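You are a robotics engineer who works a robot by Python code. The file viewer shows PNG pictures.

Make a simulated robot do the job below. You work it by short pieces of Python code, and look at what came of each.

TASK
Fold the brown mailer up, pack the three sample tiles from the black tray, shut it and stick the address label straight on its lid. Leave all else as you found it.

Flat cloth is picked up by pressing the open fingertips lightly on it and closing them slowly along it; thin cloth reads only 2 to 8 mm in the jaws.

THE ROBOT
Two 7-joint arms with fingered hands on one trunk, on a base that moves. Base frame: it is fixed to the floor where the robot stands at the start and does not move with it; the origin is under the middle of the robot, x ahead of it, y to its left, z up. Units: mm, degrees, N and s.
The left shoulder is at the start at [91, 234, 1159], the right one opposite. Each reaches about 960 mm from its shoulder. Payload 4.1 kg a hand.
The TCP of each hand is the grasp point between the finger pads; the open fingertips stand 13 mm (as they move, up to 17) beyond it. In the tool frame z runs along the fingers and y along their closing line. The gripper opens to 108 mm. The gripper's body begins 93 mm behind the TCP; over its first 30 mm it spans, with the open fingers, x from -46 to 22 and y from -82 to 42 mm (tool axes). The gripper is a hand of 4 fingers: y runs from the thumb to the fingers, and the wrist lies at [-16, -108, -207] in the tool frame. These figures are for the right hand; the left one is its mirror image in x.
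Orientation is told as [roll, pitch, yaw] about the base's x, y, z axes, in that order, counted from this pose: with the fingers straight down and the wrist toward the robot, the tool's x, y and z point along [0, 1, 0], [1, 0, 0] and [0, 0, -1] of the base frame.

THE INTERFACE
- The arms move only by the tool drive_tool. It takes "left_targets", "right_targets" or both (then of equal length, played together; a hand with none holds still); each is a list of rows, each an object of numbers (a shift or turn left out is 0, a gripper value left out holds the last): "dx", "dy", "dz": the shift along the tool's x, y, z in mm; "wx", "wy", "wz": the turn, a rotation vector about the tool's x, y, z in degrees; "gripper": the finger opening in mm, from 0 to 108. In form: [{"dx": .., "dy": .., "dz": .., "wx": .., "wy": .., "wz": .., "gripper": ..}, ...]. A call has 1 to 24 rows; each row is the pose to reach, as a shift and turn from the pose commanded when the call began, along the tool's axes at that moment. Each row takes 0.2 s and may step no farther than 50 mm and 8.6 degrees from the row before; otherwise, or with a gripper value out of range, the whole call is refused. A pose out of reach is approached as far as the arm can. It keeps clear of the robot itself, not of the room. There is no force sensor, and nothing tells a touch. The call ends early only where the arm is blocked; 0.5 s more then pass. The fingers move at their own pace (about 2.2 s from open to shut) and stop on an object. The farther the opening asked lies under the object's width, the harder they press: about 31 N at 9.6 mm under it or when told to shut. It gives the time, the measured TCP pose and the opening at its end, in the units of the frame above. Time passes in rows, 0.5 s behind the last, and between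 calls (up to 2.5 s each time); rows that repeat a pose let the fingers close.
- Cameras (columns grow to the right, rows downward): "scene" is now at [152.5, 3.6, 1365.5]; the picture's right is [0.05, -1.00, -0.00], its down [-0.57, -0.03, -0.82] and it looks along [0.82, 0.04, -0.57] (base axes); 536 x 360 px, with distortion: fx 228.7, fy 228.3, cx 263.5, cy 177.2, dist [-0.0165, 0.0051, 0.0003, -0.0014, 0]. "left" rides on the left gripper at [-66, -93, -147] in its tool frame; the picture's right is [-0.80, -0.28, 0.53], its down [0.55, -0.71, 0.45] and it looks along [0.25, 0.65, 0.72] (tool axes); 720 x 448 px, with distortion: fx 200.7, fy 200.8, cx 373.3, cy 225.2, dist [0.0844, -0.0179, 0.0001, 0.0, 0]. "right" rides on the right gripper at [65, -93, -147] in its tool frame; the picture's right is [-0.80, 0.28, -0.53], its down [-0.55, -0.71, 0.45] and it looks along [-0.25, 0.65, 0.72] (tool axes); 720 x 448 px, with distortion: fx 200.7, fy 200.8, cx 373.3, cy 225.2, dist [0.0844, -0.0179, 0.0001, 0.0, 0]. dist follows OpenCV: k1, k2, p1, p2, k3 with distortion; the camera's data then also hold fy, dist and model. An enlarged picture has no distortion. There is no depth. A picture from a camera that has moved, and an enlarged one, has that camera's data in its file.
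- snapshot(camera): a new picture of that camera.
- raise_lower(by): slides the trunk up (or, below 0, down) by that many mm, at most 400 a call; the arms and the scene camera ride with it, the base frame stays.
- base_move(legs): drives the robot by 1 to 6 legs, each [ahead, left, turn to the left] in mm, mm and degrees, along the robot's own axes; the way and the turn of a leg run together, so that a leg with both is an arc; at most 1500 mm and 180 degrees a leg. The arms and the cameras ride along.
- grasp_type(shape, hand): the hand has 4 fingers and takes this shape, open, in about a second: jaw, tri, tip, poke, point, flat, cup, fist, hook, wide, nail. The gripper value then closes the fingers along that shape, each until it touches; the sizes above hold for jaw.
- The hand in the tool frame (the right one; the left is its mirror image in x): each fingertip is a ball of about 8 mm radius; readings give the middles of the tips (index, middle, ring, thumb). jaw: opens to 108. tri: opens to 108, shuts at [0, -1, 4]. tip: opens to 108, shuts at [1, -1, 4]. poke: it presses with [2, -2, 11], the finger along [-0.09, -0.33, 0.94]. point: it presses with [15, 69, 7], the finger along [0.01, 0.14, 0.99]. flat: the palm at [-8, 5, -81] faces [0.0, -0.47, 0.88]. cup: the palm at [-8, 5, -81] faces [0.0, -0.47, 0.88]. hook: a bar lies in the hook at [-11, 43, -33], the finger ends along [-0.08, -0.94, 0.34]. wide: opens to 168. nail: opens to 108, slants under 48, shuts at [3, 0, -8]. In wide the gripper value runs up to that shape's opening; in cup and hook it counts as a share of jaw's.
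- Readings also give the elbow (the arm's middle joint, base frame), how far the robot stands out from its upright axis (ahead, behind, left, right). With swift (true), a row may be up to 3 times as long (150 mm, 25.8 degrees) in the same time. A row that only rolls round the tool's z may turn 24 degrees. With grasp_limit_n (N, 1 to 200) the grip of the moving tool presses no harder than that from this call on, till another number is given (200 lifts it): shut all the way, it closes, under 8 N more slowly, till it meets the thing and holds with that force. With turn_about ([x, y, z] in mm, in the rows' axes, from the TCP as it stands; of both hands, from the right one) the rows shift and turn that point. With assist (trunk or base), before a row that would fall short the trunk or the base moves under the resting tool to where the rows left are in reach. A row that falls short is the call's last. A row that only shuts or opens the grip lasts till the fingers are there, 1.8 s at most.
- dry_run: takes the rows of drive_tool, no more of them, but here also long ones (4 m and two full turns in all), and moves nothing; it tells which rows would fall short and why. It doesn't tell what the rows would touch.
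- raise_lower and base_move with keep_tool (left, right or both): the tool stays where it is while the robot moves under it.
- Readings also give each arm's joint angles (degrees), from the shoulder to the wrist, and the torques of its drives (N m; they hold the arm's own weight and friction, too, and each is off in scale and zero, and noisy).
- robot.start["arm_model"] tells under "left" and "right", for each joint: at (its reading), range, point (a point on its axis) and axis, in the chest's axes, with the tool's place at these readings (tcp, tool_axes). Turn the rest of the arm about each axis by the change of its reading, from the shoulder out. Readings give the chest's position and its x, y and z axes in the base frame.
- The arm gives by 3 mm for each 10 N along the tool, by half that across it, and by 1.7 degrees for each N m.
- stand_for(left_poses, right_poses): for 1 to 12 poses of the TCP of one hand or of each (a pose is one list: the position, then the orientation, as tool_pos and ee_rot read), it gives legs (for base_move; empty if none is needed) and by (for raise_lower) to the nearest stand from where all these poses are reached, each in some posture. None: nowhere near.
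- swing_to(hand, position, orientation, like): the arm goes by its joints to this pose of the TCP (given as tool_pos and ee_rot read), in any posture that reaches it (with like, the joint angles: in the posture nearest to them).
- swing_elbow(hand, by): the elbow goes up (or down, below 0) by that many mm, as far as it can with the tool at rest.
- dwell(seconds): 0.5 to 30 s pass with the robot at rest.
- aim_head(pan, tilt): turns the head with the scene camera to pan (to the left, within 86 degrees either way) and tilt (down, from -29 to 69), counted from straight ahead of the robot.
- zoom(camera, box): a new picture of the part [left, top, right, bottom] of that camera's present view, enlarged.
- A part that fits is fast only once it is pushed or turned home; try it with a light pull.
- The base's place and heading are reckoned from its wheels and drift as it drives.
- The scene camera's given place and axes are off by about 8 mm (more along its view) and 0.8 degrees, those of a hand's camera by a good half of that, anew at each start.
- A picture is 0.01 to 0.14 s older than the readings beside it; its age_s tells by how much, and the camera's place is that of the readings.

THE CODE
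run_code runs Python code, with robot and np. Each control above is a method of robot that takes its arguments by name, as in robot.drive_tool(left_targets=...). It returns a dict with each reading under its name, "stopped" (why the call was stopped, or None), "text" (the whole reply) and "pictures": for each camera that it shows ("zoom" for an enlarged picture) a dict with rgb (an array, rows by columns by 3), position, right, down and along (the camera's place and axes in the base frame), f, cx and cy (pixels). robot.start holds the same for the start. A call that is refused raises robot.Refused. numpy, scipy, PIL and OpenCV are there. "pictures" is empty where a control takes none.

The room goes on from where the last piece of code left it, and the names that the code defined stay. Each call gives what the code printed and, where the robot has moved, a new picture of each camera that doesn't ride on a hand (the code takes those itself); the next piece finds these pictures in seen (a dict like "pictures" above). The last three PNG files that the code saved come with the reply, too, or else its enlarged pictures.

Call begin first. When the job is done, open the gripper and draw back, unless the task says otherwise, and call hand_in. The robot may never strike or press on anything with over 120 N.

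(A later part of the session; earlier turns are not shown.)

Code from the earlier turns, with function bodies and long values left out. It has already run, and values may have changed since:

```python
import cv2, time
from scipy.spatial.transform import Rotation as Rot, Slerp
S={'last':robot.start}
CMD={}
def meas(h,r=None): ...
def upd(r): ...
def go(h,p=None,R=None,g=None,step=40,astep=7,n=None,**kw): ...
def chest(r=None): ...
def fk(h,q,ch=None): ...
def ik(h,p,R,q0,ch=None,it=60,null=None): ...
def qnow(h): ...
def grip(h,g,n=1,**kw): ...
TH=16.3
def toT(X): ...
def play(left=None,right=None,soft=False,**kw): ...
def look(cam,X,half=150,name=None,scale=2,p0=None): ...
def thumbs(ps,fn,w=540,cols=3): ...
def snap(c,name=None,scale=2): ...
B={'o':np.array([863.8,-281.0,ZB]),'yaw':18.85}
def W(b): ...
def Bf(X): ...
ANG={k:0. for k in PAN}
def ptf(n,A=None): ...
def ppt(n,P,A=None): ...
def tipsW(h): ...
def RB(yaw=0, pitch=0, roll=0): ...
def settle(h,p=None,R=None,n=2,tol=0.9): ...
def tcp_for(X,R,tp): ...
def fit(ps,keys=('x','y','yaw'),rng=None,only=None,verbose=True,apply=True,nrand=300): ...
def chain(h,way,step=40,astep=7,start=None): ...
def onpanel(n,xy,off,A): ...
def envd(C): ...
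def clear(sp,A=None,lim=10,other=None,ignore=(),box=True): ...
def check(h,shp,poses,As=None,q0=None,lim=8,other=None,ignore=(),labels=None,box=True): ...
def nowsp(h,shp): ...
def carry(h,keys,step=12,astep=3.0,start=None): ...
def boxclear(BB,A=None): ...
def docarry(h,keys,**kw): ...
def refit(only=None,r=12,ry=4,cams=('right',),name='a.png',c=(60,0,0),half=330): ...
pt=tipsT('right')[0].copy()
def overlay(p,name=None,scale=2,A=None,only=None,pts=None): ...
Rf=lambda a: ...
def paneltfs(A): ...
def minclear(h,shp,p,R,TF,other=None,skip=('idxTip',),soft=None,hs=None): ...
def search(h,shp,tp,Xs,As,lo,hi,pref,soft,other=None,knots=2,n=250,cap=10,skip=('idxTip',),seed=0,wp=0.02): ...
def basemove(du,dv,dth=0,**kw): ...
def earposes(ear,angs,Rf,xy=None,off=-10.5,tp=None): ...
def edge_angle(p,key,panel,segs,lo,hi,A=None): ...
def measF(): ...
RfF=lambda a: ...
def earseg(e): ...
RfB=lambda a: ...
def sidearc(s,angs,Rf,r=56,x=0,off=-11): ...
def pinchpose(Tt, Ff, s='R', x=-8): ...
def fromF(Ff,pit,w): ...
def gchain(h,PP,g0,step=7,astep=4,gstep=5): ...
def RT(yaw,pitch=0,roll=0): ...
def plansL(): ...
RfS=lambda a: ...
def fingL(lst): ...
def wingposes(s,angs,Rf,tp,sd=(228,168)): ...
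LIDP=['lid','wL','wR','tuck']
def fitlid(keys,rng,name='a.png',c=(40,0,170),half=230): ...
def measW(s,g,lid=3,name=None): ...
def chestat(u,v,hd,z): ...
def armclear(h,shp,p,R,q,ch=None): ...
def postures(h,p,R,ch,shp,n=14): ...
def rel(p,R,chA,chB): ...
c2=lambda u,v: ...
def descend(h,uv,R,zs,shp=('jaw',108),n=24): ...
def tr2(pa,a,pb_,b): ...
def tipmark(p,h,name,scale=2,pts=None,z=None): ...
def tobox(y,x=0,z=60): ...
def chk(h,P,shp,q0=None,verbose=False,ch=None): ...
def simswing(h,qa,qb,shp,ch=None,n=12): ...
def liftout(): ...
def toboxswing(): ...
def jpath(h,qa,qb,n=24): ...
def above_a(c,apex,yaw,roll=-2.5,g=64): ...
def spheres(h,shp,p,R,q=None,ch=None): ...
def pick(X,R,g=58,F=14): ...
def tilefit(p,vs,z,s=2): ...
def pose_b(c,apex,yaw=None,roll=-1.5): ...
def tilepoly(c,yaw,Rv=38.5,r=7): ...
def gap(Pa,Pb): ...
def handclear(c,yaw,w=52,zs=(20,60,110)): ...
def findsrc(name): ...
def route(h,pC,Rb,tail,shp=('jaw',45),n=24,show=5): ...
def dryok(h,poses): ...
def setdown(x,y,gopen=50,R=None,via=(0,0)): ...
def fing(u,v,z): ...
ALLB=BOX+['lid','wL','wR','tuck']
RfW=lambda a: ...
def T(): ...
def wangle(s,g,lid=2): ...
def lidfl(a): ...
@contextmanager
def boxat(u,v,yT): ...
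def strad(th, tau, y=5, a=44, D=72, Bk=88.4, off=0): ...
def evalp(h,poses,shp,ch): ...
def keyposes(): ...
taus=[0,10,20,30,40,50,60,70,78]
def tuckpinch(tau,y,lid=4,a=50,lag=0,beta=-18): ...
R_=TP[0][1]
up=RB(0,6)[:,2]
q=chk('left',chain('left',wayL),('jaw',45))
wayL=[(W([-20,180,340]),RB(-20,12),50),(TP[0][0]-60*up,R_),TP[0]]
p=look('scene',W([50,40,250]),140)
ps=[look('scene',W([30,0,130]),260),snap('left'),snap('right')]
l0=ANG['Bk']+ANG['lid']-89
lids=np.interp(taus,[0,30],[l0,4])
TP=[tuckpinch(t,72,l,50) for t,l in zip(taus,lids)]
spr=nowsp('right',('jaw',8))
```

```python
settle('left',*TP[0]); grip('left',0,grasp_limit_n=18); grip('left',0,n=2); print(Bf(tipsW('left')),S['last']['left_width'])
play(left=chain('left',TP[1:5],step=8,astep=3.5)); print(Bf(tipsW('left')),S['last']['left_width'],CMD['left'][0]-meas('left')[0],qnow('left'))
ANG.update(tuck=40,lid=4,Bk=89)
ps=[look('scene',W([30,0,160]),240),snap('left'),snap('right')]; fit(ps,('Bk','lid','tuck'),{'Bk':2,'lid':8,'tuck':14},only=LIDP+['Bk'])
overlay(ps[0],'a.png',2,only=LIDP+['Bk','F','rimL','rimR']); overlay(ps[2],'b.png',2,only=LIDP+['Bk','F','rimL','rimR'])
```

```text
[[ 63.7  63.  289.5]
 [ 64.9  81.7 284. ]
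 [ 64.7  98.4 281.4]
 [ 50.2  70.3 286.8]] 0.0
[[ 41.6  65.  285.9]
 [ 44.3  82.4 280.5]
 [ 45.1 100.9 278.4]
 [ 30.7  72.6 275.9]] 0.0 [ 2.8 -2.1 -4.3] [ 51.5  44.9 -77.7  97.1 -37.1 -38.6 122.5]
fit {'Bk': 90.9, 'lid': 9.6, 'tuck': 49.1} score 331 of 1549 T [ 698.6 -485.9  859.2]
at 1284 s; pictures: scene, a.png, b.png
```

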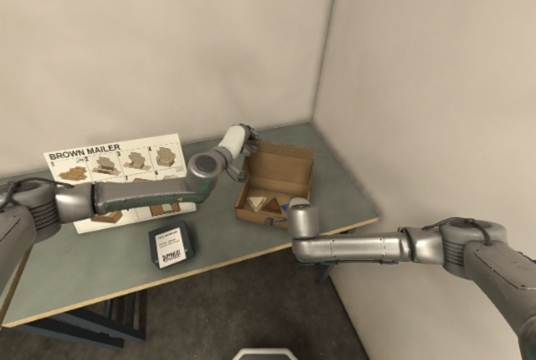

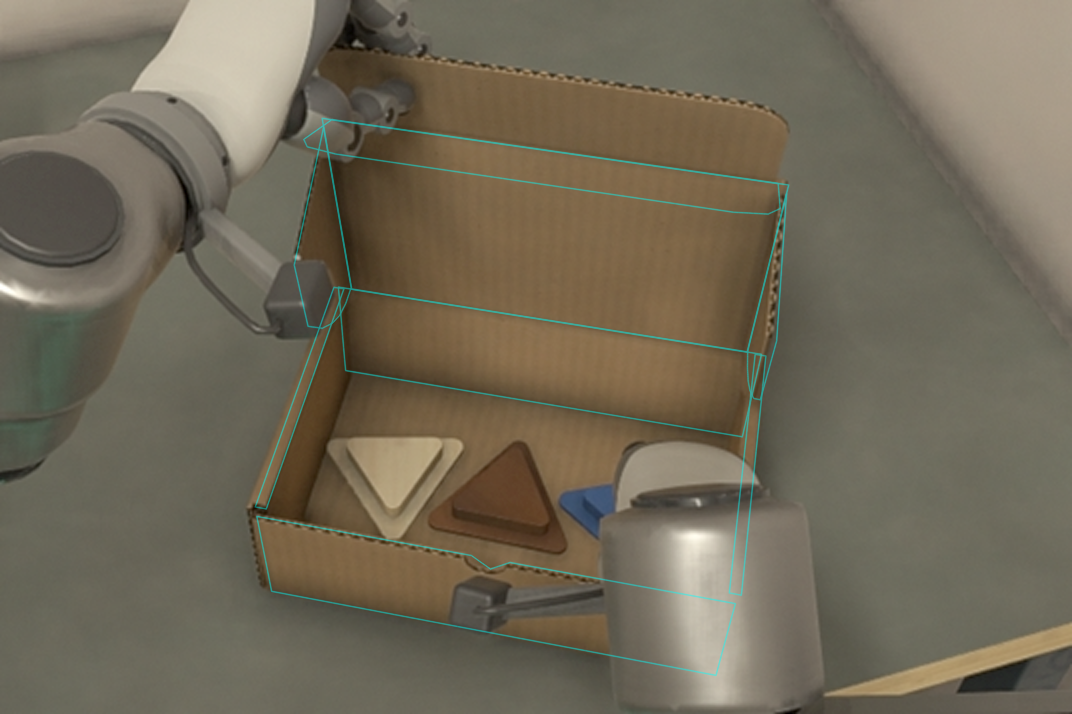

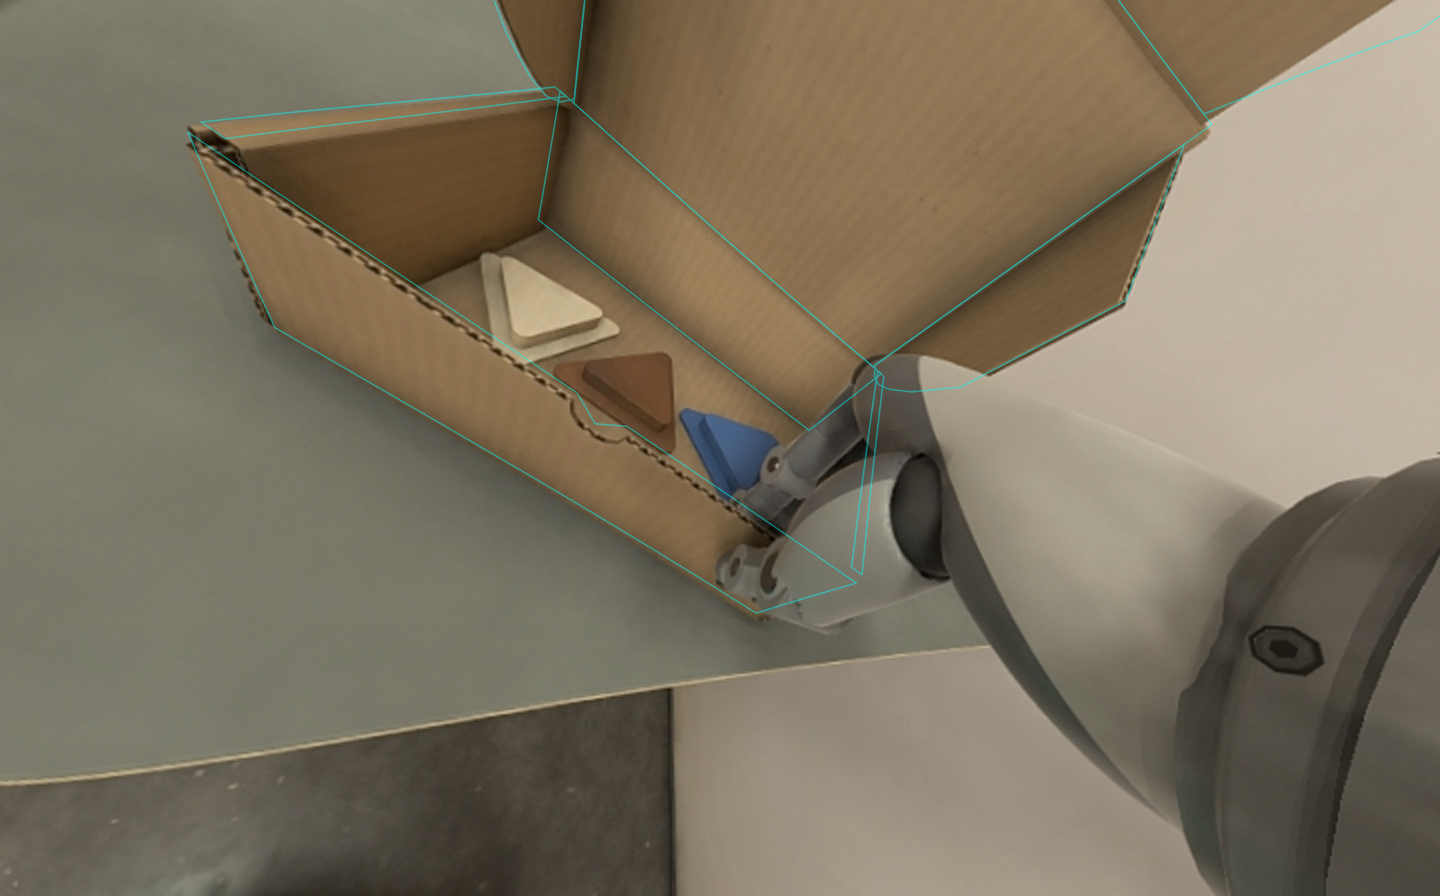

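```python
ANG.update(tuck=14,lid=9.6,Bk=90.5); fit(ps,('Bk','lid','tuck'),{'Bk':2,'lid':3,'tuck':14},only=LIDP+['Bk'])
overlay(ps[0],'a.png',2,only=LIDP+['Bk','F','rimL','rimR']); overlay(ps[1],'b.png',2,only=LIDP+['Bk','F','rimL','rimR'])
def inpanel(n,X,A=None):
    R,t=ptf(n,A); return (Bf(X)-t)@R
print(inpanel('tuck',tipsW('left')))
```

```text
fit {'Bk': 89.9, 'lid': 9.6, 'tuck': 12.0} score 397 of 1562 T [ 698.6 -485.9  859.2]
[[371.1  65.   -5.6]
 [365.1  82.4  -6.1]
 [362.9 100.9  -6. ]
 [365.8  72.6   8.2]]
at 1284 s; pictures: a.png, b.png
```

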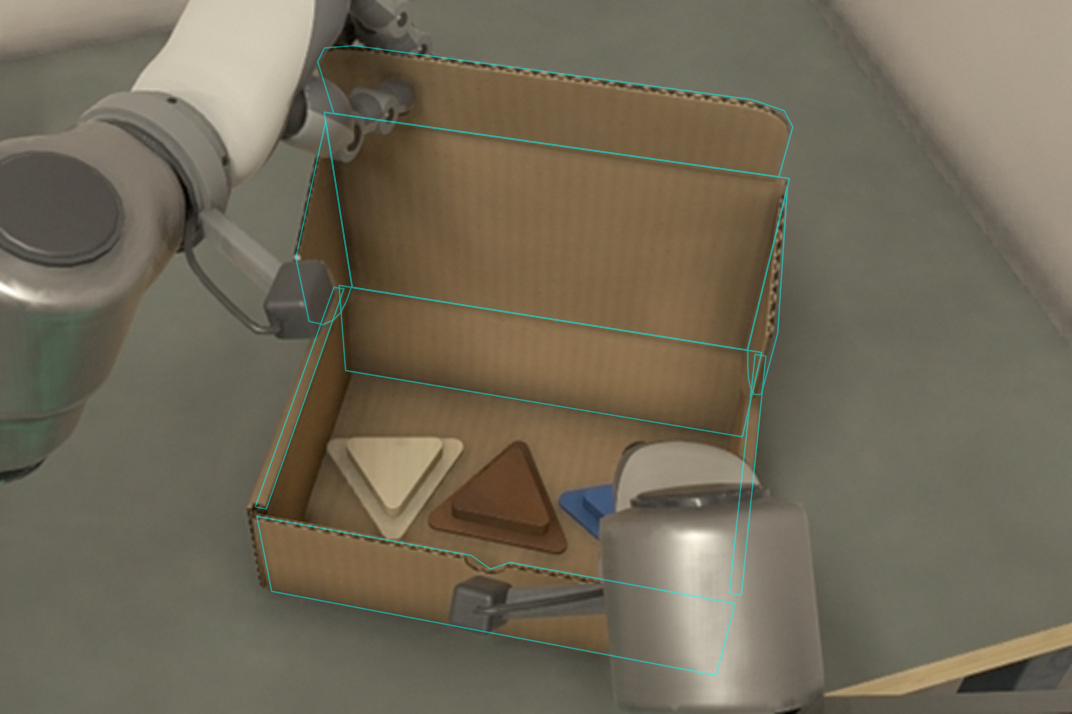

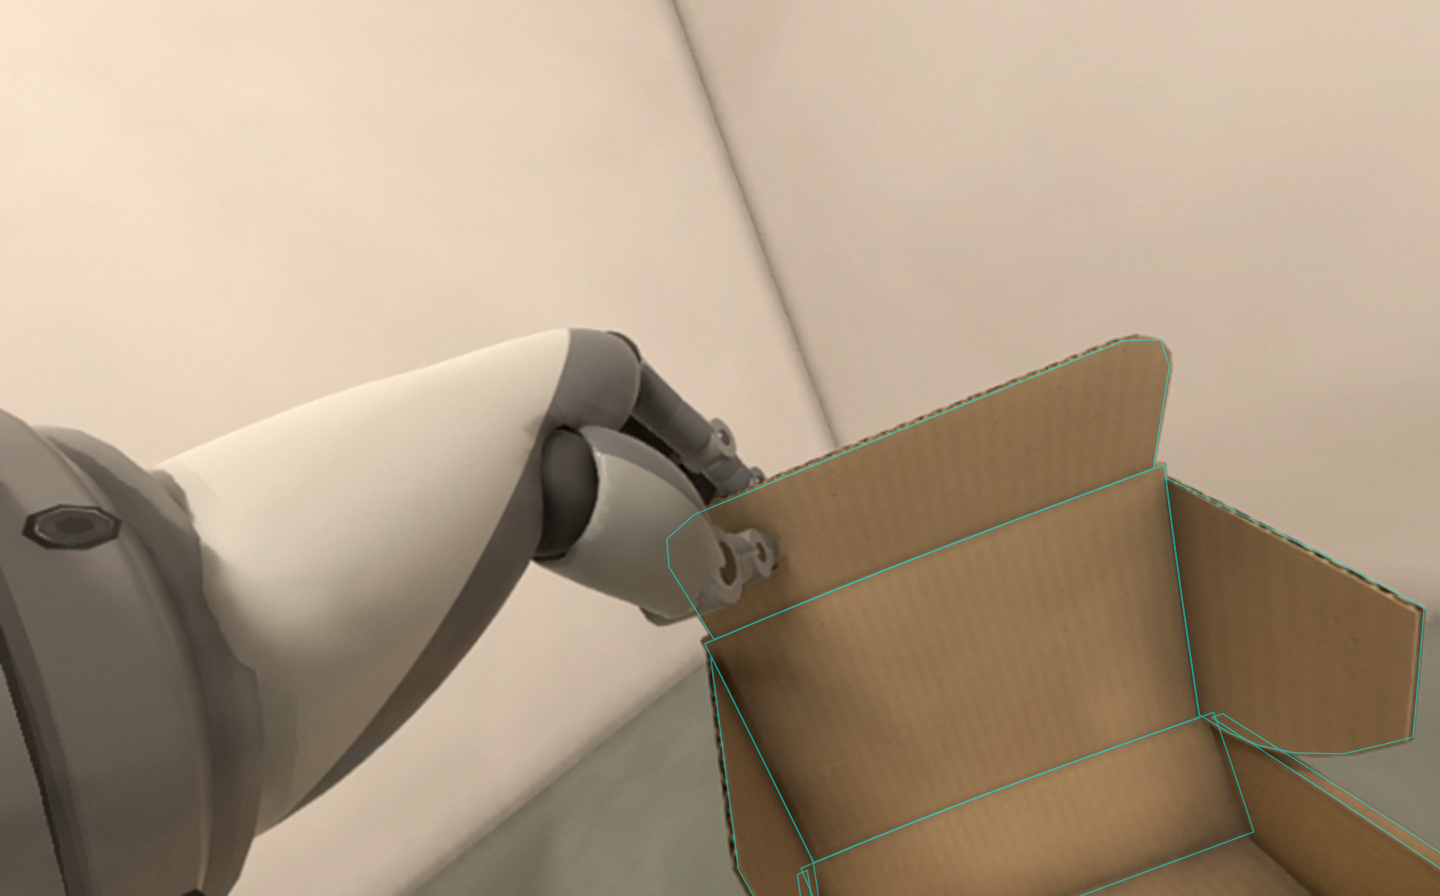

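```python
grip('left',0,n=2,grasp_limit_n=30); ims=[]
for t in (46,52,58,64):
    play(left=chain('left',[tuckpinch(t,72,4,50)],step=5,astep=3)); e=CMD['left'][0]-meas('left')[0]
    p=look('scene',W([30,0,200]),200); ims.append(p); print(t,e,Bf(tipsW('left'))[[1,3]].ravel())
    if np.linalg.norm(e)>10: break
thumbs(ims,'a.png',700,2)
ps=[p,snap('left')]; ANG.update(tuck=50,lid=3,Bk=89); fit(ps,('Bk','lid','tuck'),{'Bk':2,'lid':8,'tuck':25},only=LIDP+['Bk']); overlay(ps[1],'b.png',2,only=LIDP+['Bk'])
```

```text
46 [ 2.2 -1.6 -7.5] [ 41.2  82.1 280.7  29.2  73.1 275.6]
52 [ 2.6 -2.  -6.8] [ 36.9  84.7 277.   25.9  73.4 270.3]
58 [ 2.6 -1.6 -6.5] [ 34.8  82.7 272.7  23.7  72.9 265. ]
64 [ 1.6 -1.1 -5. ] [ 33.2  82.4 267.2  22.9  72.7 258.4]
fit {'Bk': 91.0, 'lid': 5.4, 'tuck': 42.9} score 355 of 1040 T [ 698.6 -485.9  859.2]
at 1288 s; pictures: scene, a.png, b.png
```

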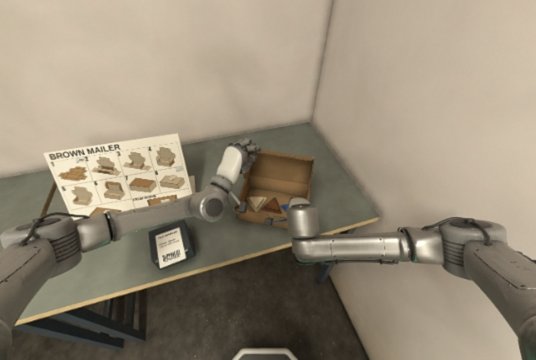

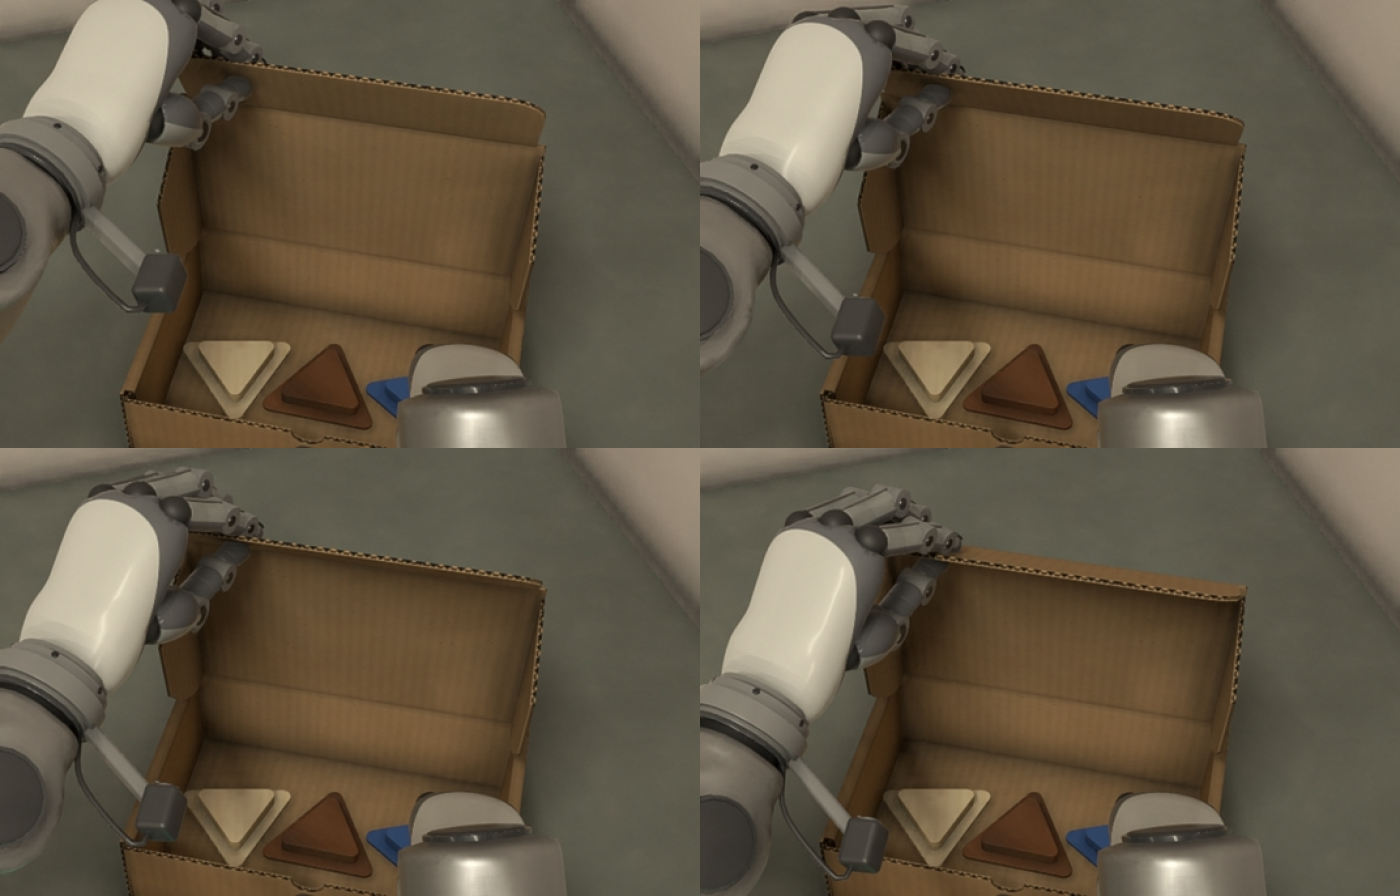

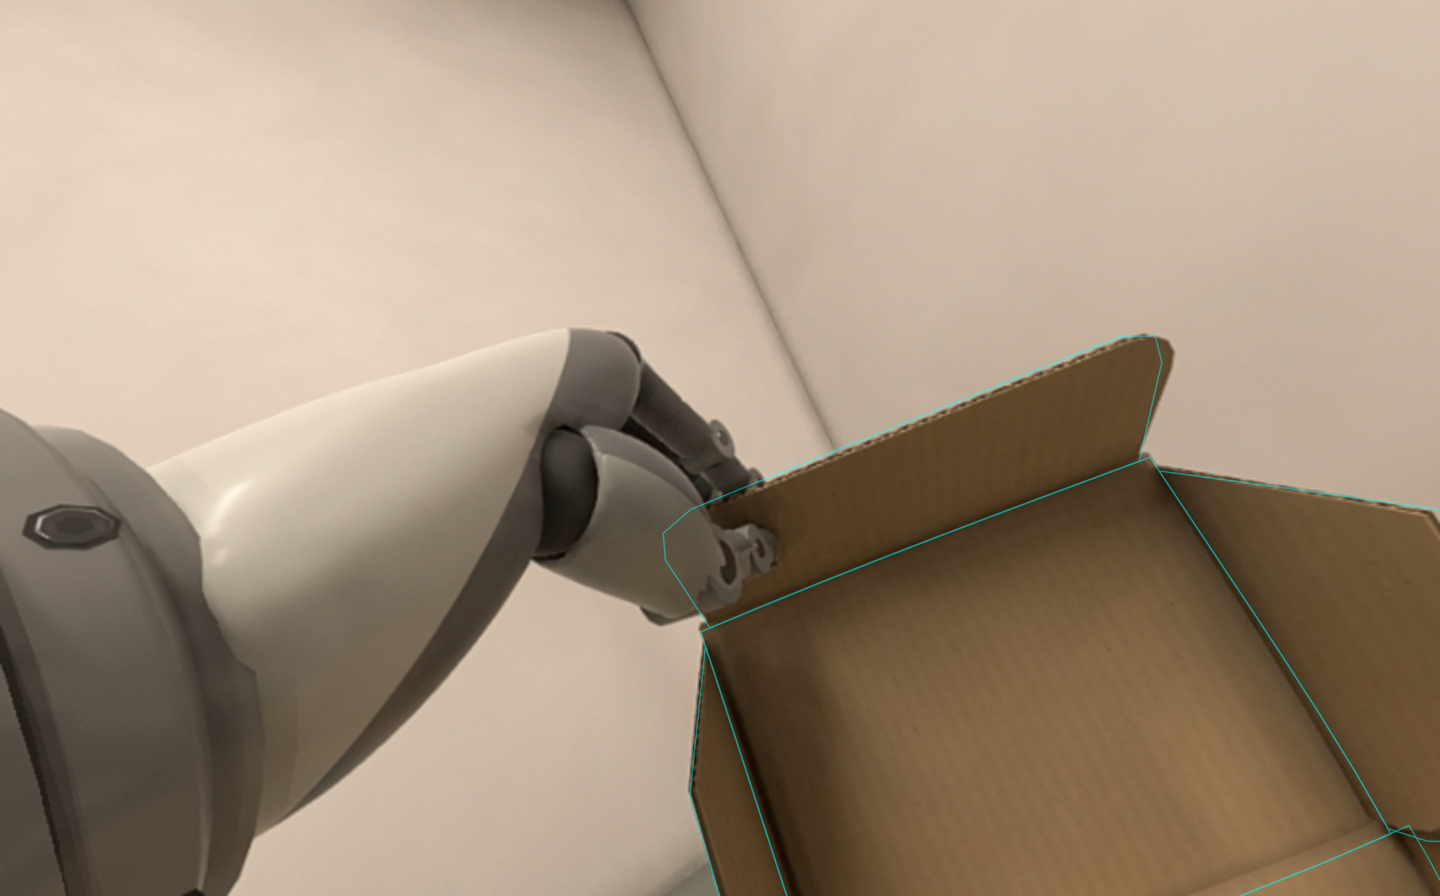

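```python
def tuckfit(g,ps=None,name='b.png',r=14):
    ps=ps or [look('scene',W([30,0,200]),200),snap('left')]; ANG.update(tuck=g); fit(ps,('Bk','lid','tuck'),{'Bk':2,'lid':6,'tuck':r},only=LIDP+['Bk'])
    if name: overlay(ps[0],'a.png',2,only=LIDP+['Bk']); overlay(ps[1],name,2,only=LIDP+['Bk'])
    return ps
P=chain('left',[tuckpinch(72,72,4,49,2),tuckpinch(80,72,4,48,6),tuckpinch(86,72,4,47,10)],step=5,astep=3)
check('left',('jaw',8),P[-1:],[{'tuck':80,'lid':4}],lim=18,other=spr,ignore=('tuck',))
if dryok('left',P):
    play(left=P); print(CMD['left'][0]-meas('left')[0],Bf(tipsW('left'))[[1,3]].ravel(),qnow('left')); ANG.update(lid=5,Bk=89.5); ps=tuckfit(76)
```

```text
0 j7:8 other:cam=31
every row is in reach
[ 1.2 -1.4 -3. ] [ 31.2  82.8 247.8  22.3  72.5 235. ] [  41.2   34.   -73.    70.5 -102.2  -58.1  163.2]
fit {'Bk': 89.1, 'lid': 5.6, 'tuck': 80.1} score 375 of 1015 T [ 698.6 -485.9  859.2]
at 1290 s; pictures: scene, a.png, b.png
```

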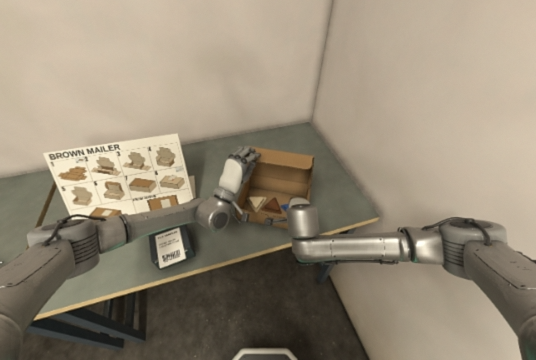

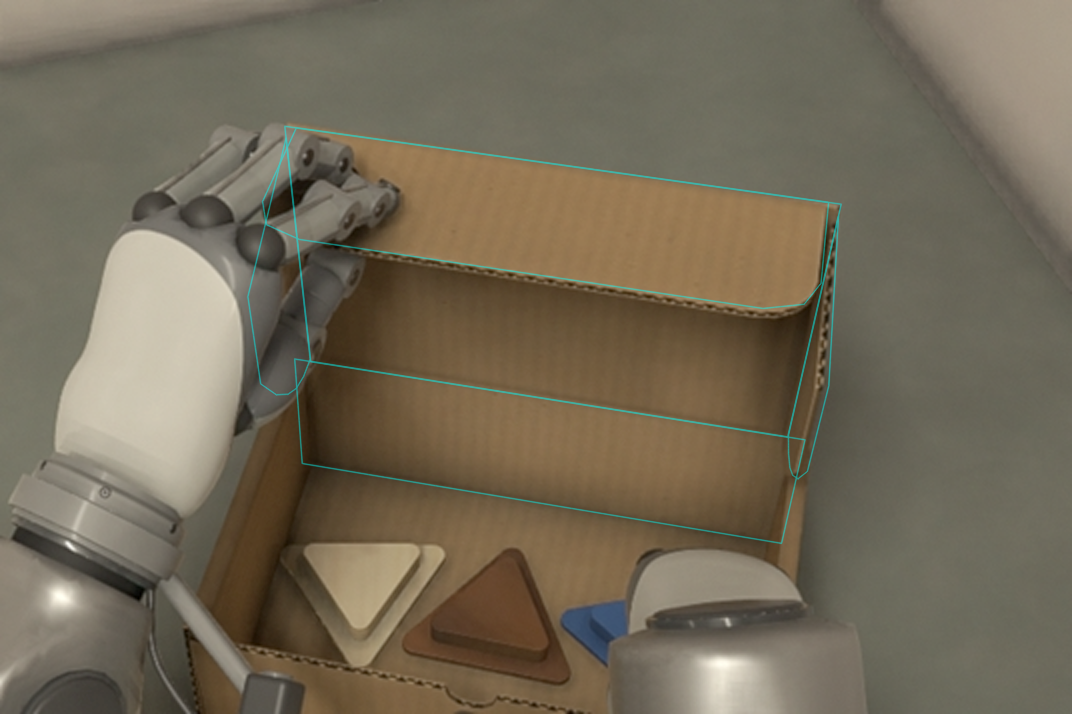

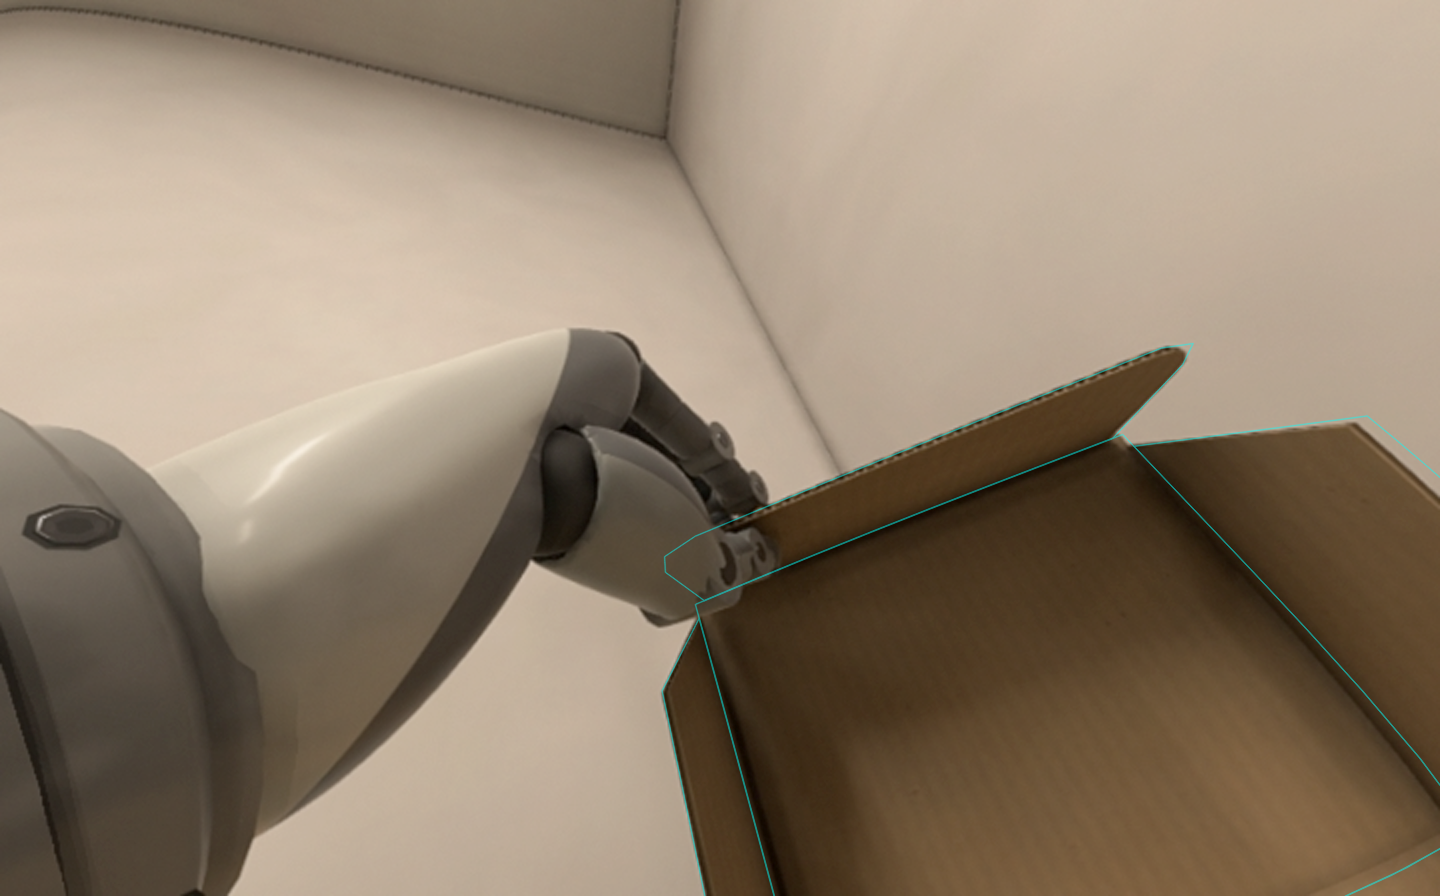

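```python
upd(robot.dwell(seconds=6))
play(left=chain('left',[tuckpinch(72,72,5,47,4),tuckpinch(60,72,6,46,0)],step=6,astep=4))
grip('left',45,n=2,grasp_limit_n=200)
p_,R_=CMD['left'][:2]; go('left',p_-75*RB(0,62)[:,2]+W([0,15,0])-B['o'],R_,step=15)
ANG.update(lid=7,Bk=88.6); ps=tuckfit(57); print(qnow('left'))
```

```text
fit {'Bk': 88.2, 'lid': 6.7, 'tuck': 59.1} score 390 of 1024 T [ 698.6 -485.9  859.2]
[ 34.8  46.8 -67.6 100.4 -78.5 -44.4 138.6]
at 1301 s; pictures: scene, a.png, b.png
```

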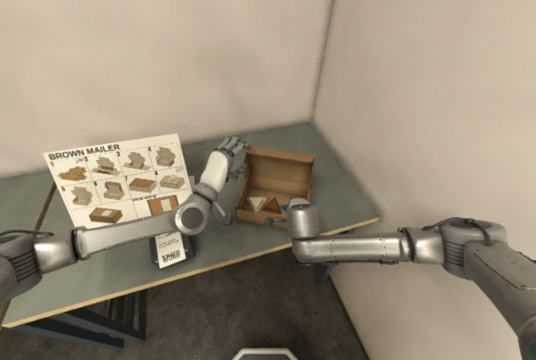

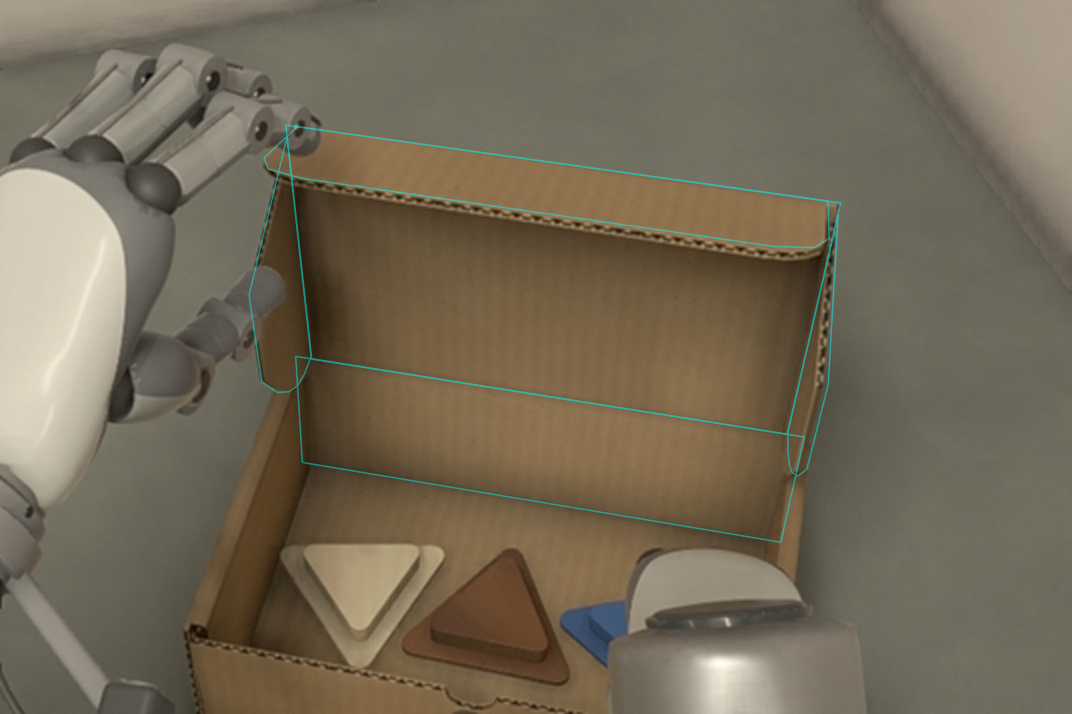

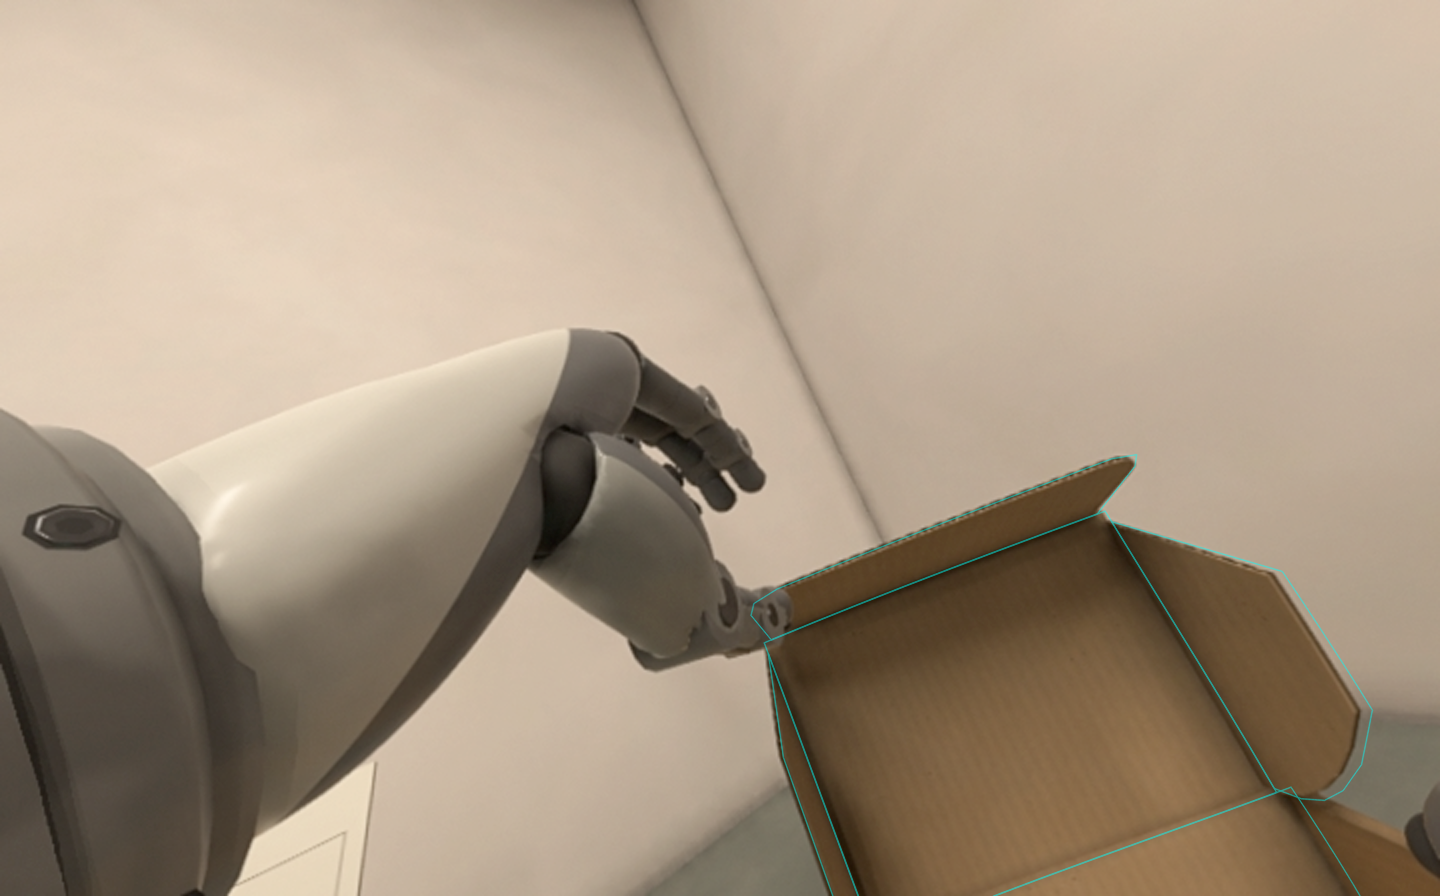

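```python
ANG.update(wL=90,wR=89,tuck=61)
def strad(th,tau,y=0,a=42,D=84,Bk=88.4,off=0,foff=0):
    A={'Bk':Bk,'lid':180-th-Bk,'tuck':tau}; Tt=onpanel('tuck',(320+a,y),-11.5-off,A)
    ss=np.linspace(320,200,481); F=ppt('lid',np.c_[ss,np.full(len(ss),y),np.full(len(ss),-11.-foff)],A); i=np.argmin(np.abs(np.linalg.norm(F-Tt,axis=1)-D)); Ff=F[i]
    d=Ff-Tt; R=RB(0,np.degrees(np.arctan2(d[2],d[0]))+1); return (tcp_for(W(Tt),R,[4,-D/2,2.7]),R),A,320-ss[i]
for x in ((85,61),(65,74),(45,80),(32,82),(30,108),(20.5,105)):
    (p_,R_),A,s=strad(*x); print(x,Bf(p_),'pitch',round(np.degrees(np.arcsin(R_[2,1]))),'s',s,clear(spheres('left',('jaw',68),p_,R_),A,lim=6))
t=time.time(); out=[]
ori=[(100,28,0),(95,15,5),(85,15,15),(75,10,20),(100,10,0),(65,5,25)]
for o in ori:
    R_=RB(*o); X=tcp_for(W([94,0,45]),R_,pt); print(o,[round(minclear('right','point',X,R_,paneltfs(A),soft=('Bk',))) for A in ({'lid':7},{'lid':50})],Bf(X+R_@[-16,-108,-207]).round())
rg=np.random.default_rng(1)
for i in range(260):
    bx=(rg.uniform(680,780),rg.uniform(-500,-400),rg.uniform(-60,-25)); stand=(rg.uniform(80,280),rg.uniform(-340,-180),rg.uniform(-30,5)); z=rg.choice([1280,1350,1415])
    ch=chestat(stand[0],stand[1],stand[2]+TH,z)
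    with boxat(*bx):
        cr=max((evalp('right',[(tcp_for(W([94,0,45]),RB(*o),pt),RB(*o))],'point',ch),o) for o in ori[:4])
        if cr[0][0]<35: continue
        cl=evalp('left',[strad(*x)[0] for x in ((85,61),(65,74),(45,80),(30,108))]+[strad(2,90,off=22)[0]],('jaw',68),ch)
        out.append((min(cr[0][0],cl[0]),np.round(bx).tolist(),np.round(stand).tolist(),int(z),cr,cl))
out.sort(key=lambda a:-a[0]); print(*out[:8],sep='\n'); print(time.time()-t)
```

```text
(85, 61) [ 63.   -4.  233.1] pitch -54 s 42.25 lid:idxTip=1 lid:midTip=1 lid:ringTip=5 tuck:thTip=1
(65, 74) [ 10.8  -4.  210.3] pitch -29 s 46.25 lid:idxTip=1 lid:midTip=1 lid:ringTip=5 tuck:thTip=1
(45, 80) [-28.4  -4.  174.4] pitch -7 s 48.5 lid:idxTip=1 lid:midTip=1 lid:ringTip=5 tuck:thTip=1
(32, 82) [-46.4  -4.  145.8] pitch 6 s 49.5 lid:idxTip=1 lid:midTip=1 lid:ringTip=5 tuck:thTip=1
(30, 108) [-34.2  -4.  130.8] pitch 11 s 66.0 lid:idxTip=1 lid:midTip=1 lid:ringTip=4 tuck:thTip=1
(20.5, 105) [-43.4  -4.  111.3] pitch 21 s 63.75 lid:idxTip=0 lid:midTip=1 lid:ringTip=4 tuck:thTip=1
(100, 28, 0) [4, 4] [ 169. -246.  142.]
(95, 15, 5) [3, 3] [ 158. -222.  194.]
(85, 15, 15) [-8, -8] [ 143. -232.  184.]
(75, 10, 20) [-14, -10] [ 124. -228.  196.]
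(100, 10, 0) [2, 2] [ 162. -204.  217.]
(65, 5, 25) [-13, -12] [ 109. -224.  204.]
(38, [704.0, -452.0, -34.0], [120.0, -325.0, -25.0], 1415, ((73, 36, 84), (75, 10, 20)), (38, 19, 46))
(36, [686.0, -409.0, -38.0], [119.0, -284.0, -10.0], 1350, ((74, 53, 74), (100, 28, 0)), (36, 21, 36))
(35, [697.0, -402.0, -40.0], [104.0, -336.0, -9.0], 1415, ((76, 46, 76), (75, 10, 20)), (35, 17, 42))
(33, [762.0, -470.0, -38.0], [151.0, -306.0, -24.0], 1280, ((70, 42, 70), (95, 15, 5)), (33, 17, 33))
(32, [709.0, -477.0, -33.0], [221.0, -202.0, -25.0], 1415, ((81, 56, 81), (75, 10, 20)), (32, 16, 34))
(31, [697.0, -472.0, -41.0], [191.0, -260.0, -15.0], 1415, ((72, 57, 72), (85, 15, 15)), (31, 16, 31))
(31, [738.0, -492.0, -44.0], [191.0, -250.0, -29.0], 1350, ((75, 46, 75), (75, 10, 20)), (31, 16, 41))
(29, [700.0, -444.0, -32.0], [211.0, -242.0, -21.0], 1415, ((98, 49, 98), (95, 15, 5)), (29, 14, 34))
50.42779064178467
at 1301 s; pictures: none, as the robot has not moved
```

```python
def strad(th,tau,y=0,a=42,D=84,Bk=88.4,off=0,foff=0,pmin=-10):
    A={'Bk':Bk,'lid':180-th-Bk,'tuck':tau}; Tt=onpanel('tuck',(320+a,y),-11.5-off,A)
    ss=np.linspace(320,200,481); F=ppt('lid',np.c_[ss,np.full(len(ss),y),np.full(len(ss),-11.-foff)],A); i=np.argmin(np.abs(np.linalg.norm(F-Tt,axis=1)-D)); Ff=F[i]
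    d=Ff-Tt; R=RB(0,max(pmin,np.degrees(np.arctan2(d[2],d[0]))+1)); return (tcp_for(W(Tt),R,[4,-D/2,2.7]),R),A,320-ss[i]
for o in [(100,28,0),(105,28,0),(110,25,0),(105,20,-5),(100,20,-8)]:
    R_=RB(*o); X=tcp_for(W([94,0,45]),R_,pt); print(o,clear(spheres('right','point',X,R_),{'lid':7},lim=12),Bf(X+R_@[-16,-108,-207]).round())
t=time.time(); out=[]; rg=np.random.default_rng(2); o=(105,22,-3)
for i in range(420):
    bx=(rg.uniform(680,760),rg.uniform(-490,-410),rg.uniform(-48,-25)); stand=(rg.uniform(70,220),rg.uniform(-340,-200),rg.uniform(-30,0)); z=rg.choice([1350,1415])
    ch=chestat(stand[0],stand[1],stand[2]+TH,z)
    with boxat(*bx):
        cr=evalp('right',[(tcp_for(W([94,y,45]),RB(*o),pt),RB(*o)) for y in (0,)],'point',ch)
        if cr[0]<40: continue
        cl=evalp('left',[strad(*x)[0] for x in ((85,61),(55,70),(30,108))]+[strad(2,90,off=22)[0]],('jaw',68),ch)
        out.append((min(cr[0],cl[0]),np.round(bx).tolist(),np.round(stand).tolist(),int(z),cr,cl))
out.sort(key=lambda a:-a[0]); print(*out[:8],sep='\n'); print(time.time()-t)
```

```text
(100, 28, 0) Bk:idxTip=1 Bk:idx=2 lid:idx=6 [ 169. -246.  142.]
(105, 28, 0) Bk:idxTip=1 Bk:idx=2 lid:idx=9 [ 190. -239.  142.]
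(110, 25, 0) Bk:idxTip=1 Bk:idx=3 lid:idx=11 [ 209. -224.  156.]
(105, 20, -5) Bk:idxTip=1 Bk:idx=1 lid:idx=4 [ 175. -226.  179.]
(100, 20, -8) Bk:idx=-0 Bk:idxTip=1 Bk:thTip=10 lid:idx=0 lid:palm=5 wR:palm=12 [ 148. -234.  180.]
(73, [689.0, -434.0, -31.0], [102.0, -324.0, -2.0], 1415, (86, 52, 86), (73, 36, 94))
(61, [691.0, -415.0, -39.0], [90.0, -332.0, -9.0], 1415, (87, 45, 87), (61, 33, 61))
(59, [711.0, -458.0, -38.0], [120.0, -282.0, -3.0], 1415, (67, 53, 67), (59, 30, 60))
(58, [698.0, -439.0, -38.0], [138.0, -311.0, -6.0], 1415, (61, 54, 61), (58, 33, 58))
(57, [688.0, -453.0, -43.0], [95.0, -323.0, -6.0], 1415, (57, 53, 57), (73, 38, 73))
(57, [704.0, -442.0, -36.0], [80.0, -281.0, -2.0], 1415, (78, 39, 83), (57, 29, 72))
(56, [725.0, -411.0, -27.0], [179.0, -299.0, -3.0], 1415, (92, 51, 92), (56, 29, 56))
(55, [709.0, -438.0, -43.0], [73.0, -295.0, -7.0], 1415, (88, 47, 88), (55, 38, 55))
39.72323989868164
at 1301 s; pictures: none, as the robot has not moved
```

```python
P=chain('left',[(W([-60,110,350]),RB(0,35)),(W([0,70,370]),RB(0,0))],step=30,astep=6); chk('left',P,('jaw',45))
if dryok('left',P):
    play(left=P); print(qnow('left'))
    P,BB=carry('right',[(690,-435,TH-32)]); chk('right',P,('jaw',8))
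    docarry('right',[(690,-435,TH-32)],astep=2.5,step=8)
    grip('right',45,n=2,grasp_limit_n=200); go('right',CMD['right'][0]+[0,0,75],step=20); print(qnow('right'),toT(S['last']['right_elbow']))
    ps_=refit(only=ALLB,r=10,ry=6,cams=('left','right'),name='b.png',c=(0,0,100),half=280)
```

```text
err 0.1 margin j4:16 clear 131 disp fore q [ 73.  41. -66. 110.  48. -81.  71.] elbow [ 610.  -22. 1382.]
every row is in reach
[ 74.3  42.5 -68.4 111.2  48.6 -79.1  72.8]
err 0.0 margin j6:26 clear 70 wallR elbow q [ 42.  27. -85. 104.   5. -88. 106.] elbow [ 300. -702. 1169.]
clear {'wallR': 246, 'wallB': 388, 'disp': 119, 'board': 122}
[ 45.2  29.5 -80.3 114.7   9.8 -98.1 103.6] [ 313.2 -716.6 1189.7]
fit {'x': 783.6, 'y': -219.4, 'yaw': -16.0} score 1041 of 2709 T [ 690.5 -430.5  859.2]
at 1310 s; pictures: scene, b.png
```

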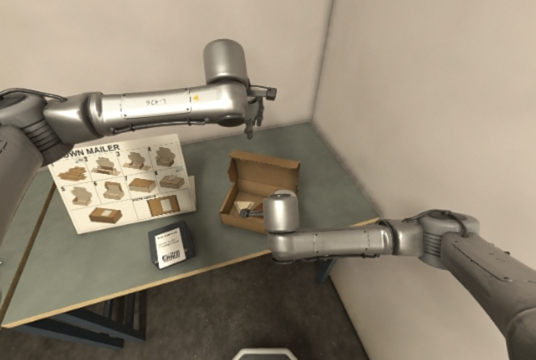

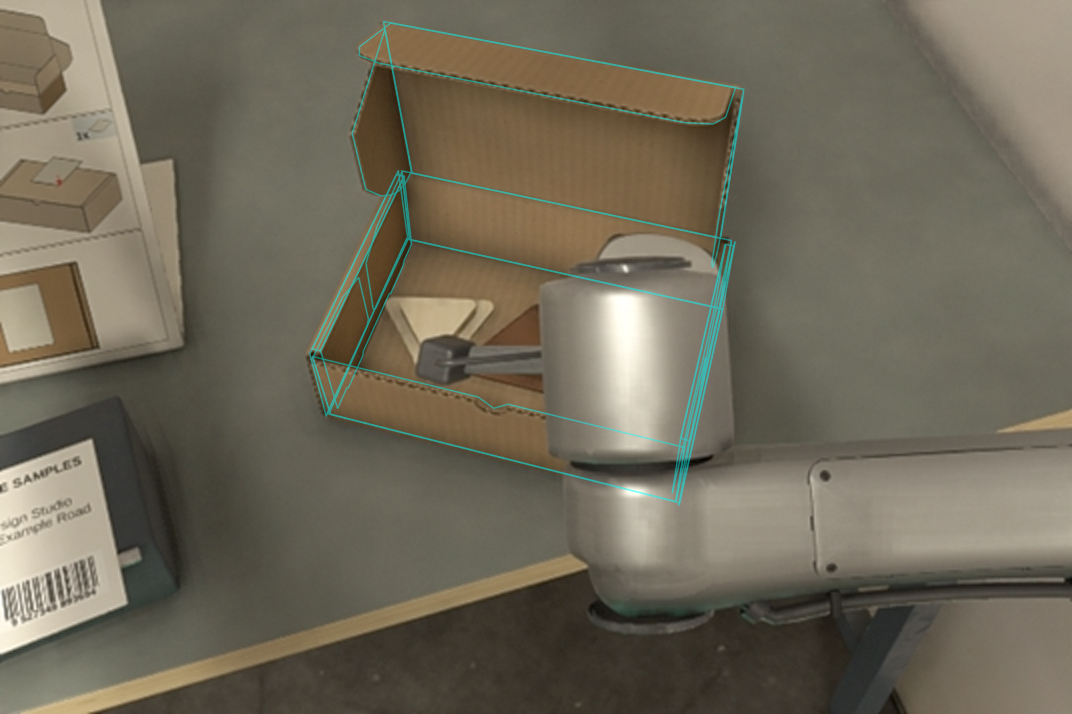

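```python
Rk=RB(105,22,-2)
def tipk(x,y,z,R=None): 
    R=Rk if R is None else R; return (tcp_for(W([x,y,z]),R,pt),R)
w1=[(W([-70,-170,140]),RB(35,8))]
w2=[tipk(60,-175,130,RB(75,15)),tipk(130,-110,90,RB(98,20)),tipk(125,-30,55),tipk(108,0,45)]
ch=chestat(105,-320,-3+TH,chest()[0][2])
q=chk('right',chain('right',w1),('jaw',45))
q2=ik('right',*w1[0],q,ch)[0]; print(q2,toT(fk('right',q2,ch)[2][3]))
chk('right',chain('right',w2,start=w1[0]),'point',q0=q2,ch=ch,verbose=True)
print(ik('left',*CMD['left'][:2],qnow('left'),ch)[:2])
```

```text
err 0.0 margin j4:20 clear -27 wallR elbow q [ 44.  55. -87. 124.  -1. -60.  86.] elbow [ 225. -834. 1265.]
[ 31.9  61.3 -86.7 134.6 -12.  -73.8  96. ] [ 315.8 -876.9 1256.5]
[ 551.6 -558.8  994.3] [ 32.  67. -87. 131. -14. -60.  95.] 0 -90 wallR elbow
[ 562.8 -580.8  989.3] [ 32.  72. -86. 127. -17. -46.  94.] 0 -103 wallR elbow
[ 573.9 -602.7  984.4] [ 31.  75. -84. 121. -21. -33.  94.] 0 -111 wallR elbow
[ 585.  -624.6  979.5] [ 28.  76. -79. 114. -26. -19.  95.] 0 -116 wallR elbow
[ 596.1 -646.6  974.6] [ 23.  76. -70. 106. -32.  -4.  95.] 0 -117 wallR elbow
[ 607.2 -668.5  969.6] [ 18.  73. -60.  98. -35.  10.  91.] 0 -113 wallR elbow
[ 637.4 -666.5  958.1] [ 21.  68. -59.  89. -34.  20.  86.] 0 -98 wallR elbow
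[ 667.5 -664.5  946.6] [ 25.  63. -59.  78. -33.  30.  81.] 0 -79 wallR elbow
[ 697.7 -662.4  935.2] [ 30.  57. -60.  66. -31.  40.  76.] 0 -54 wallR elbow
[ 727.8 -660.4  923.7] [ 35.  50. -62.  51. -30.  52.  69.] 0 -19 wallR elbow
[ 743.8 -637.2  911.4] [ 38.  45. -63.  45. -29.  54.  66.] 0 6 wallR fore
[ 759.8 -613.9  899.1] [ 40.  39. -65.  36. -29.  58.  63.] 0 31 wallR fore
[ 775.8 -590.7  886.9] [ 44.  32. -67.  23. -27.  64.  58.] 0 53 wallR fore
[ 777.5 -556.2  876.9] [ 43.  30. -67.  25. -27.  60.  59.] 0 81 table fore
err 0.1 margin j4:12 clear -117 wallR elbow q [ 43.  30. -67.  25. -27.  60.  59.] elbow [ 440. -705. 1187.]
(array([ 77.9,  31.9, -70.6, 108.9,  49.5, -77. ,  68.7]), np.float64(0.0006294285799996798))
at 1310 s; pictures: none, as the robot has not moved
```

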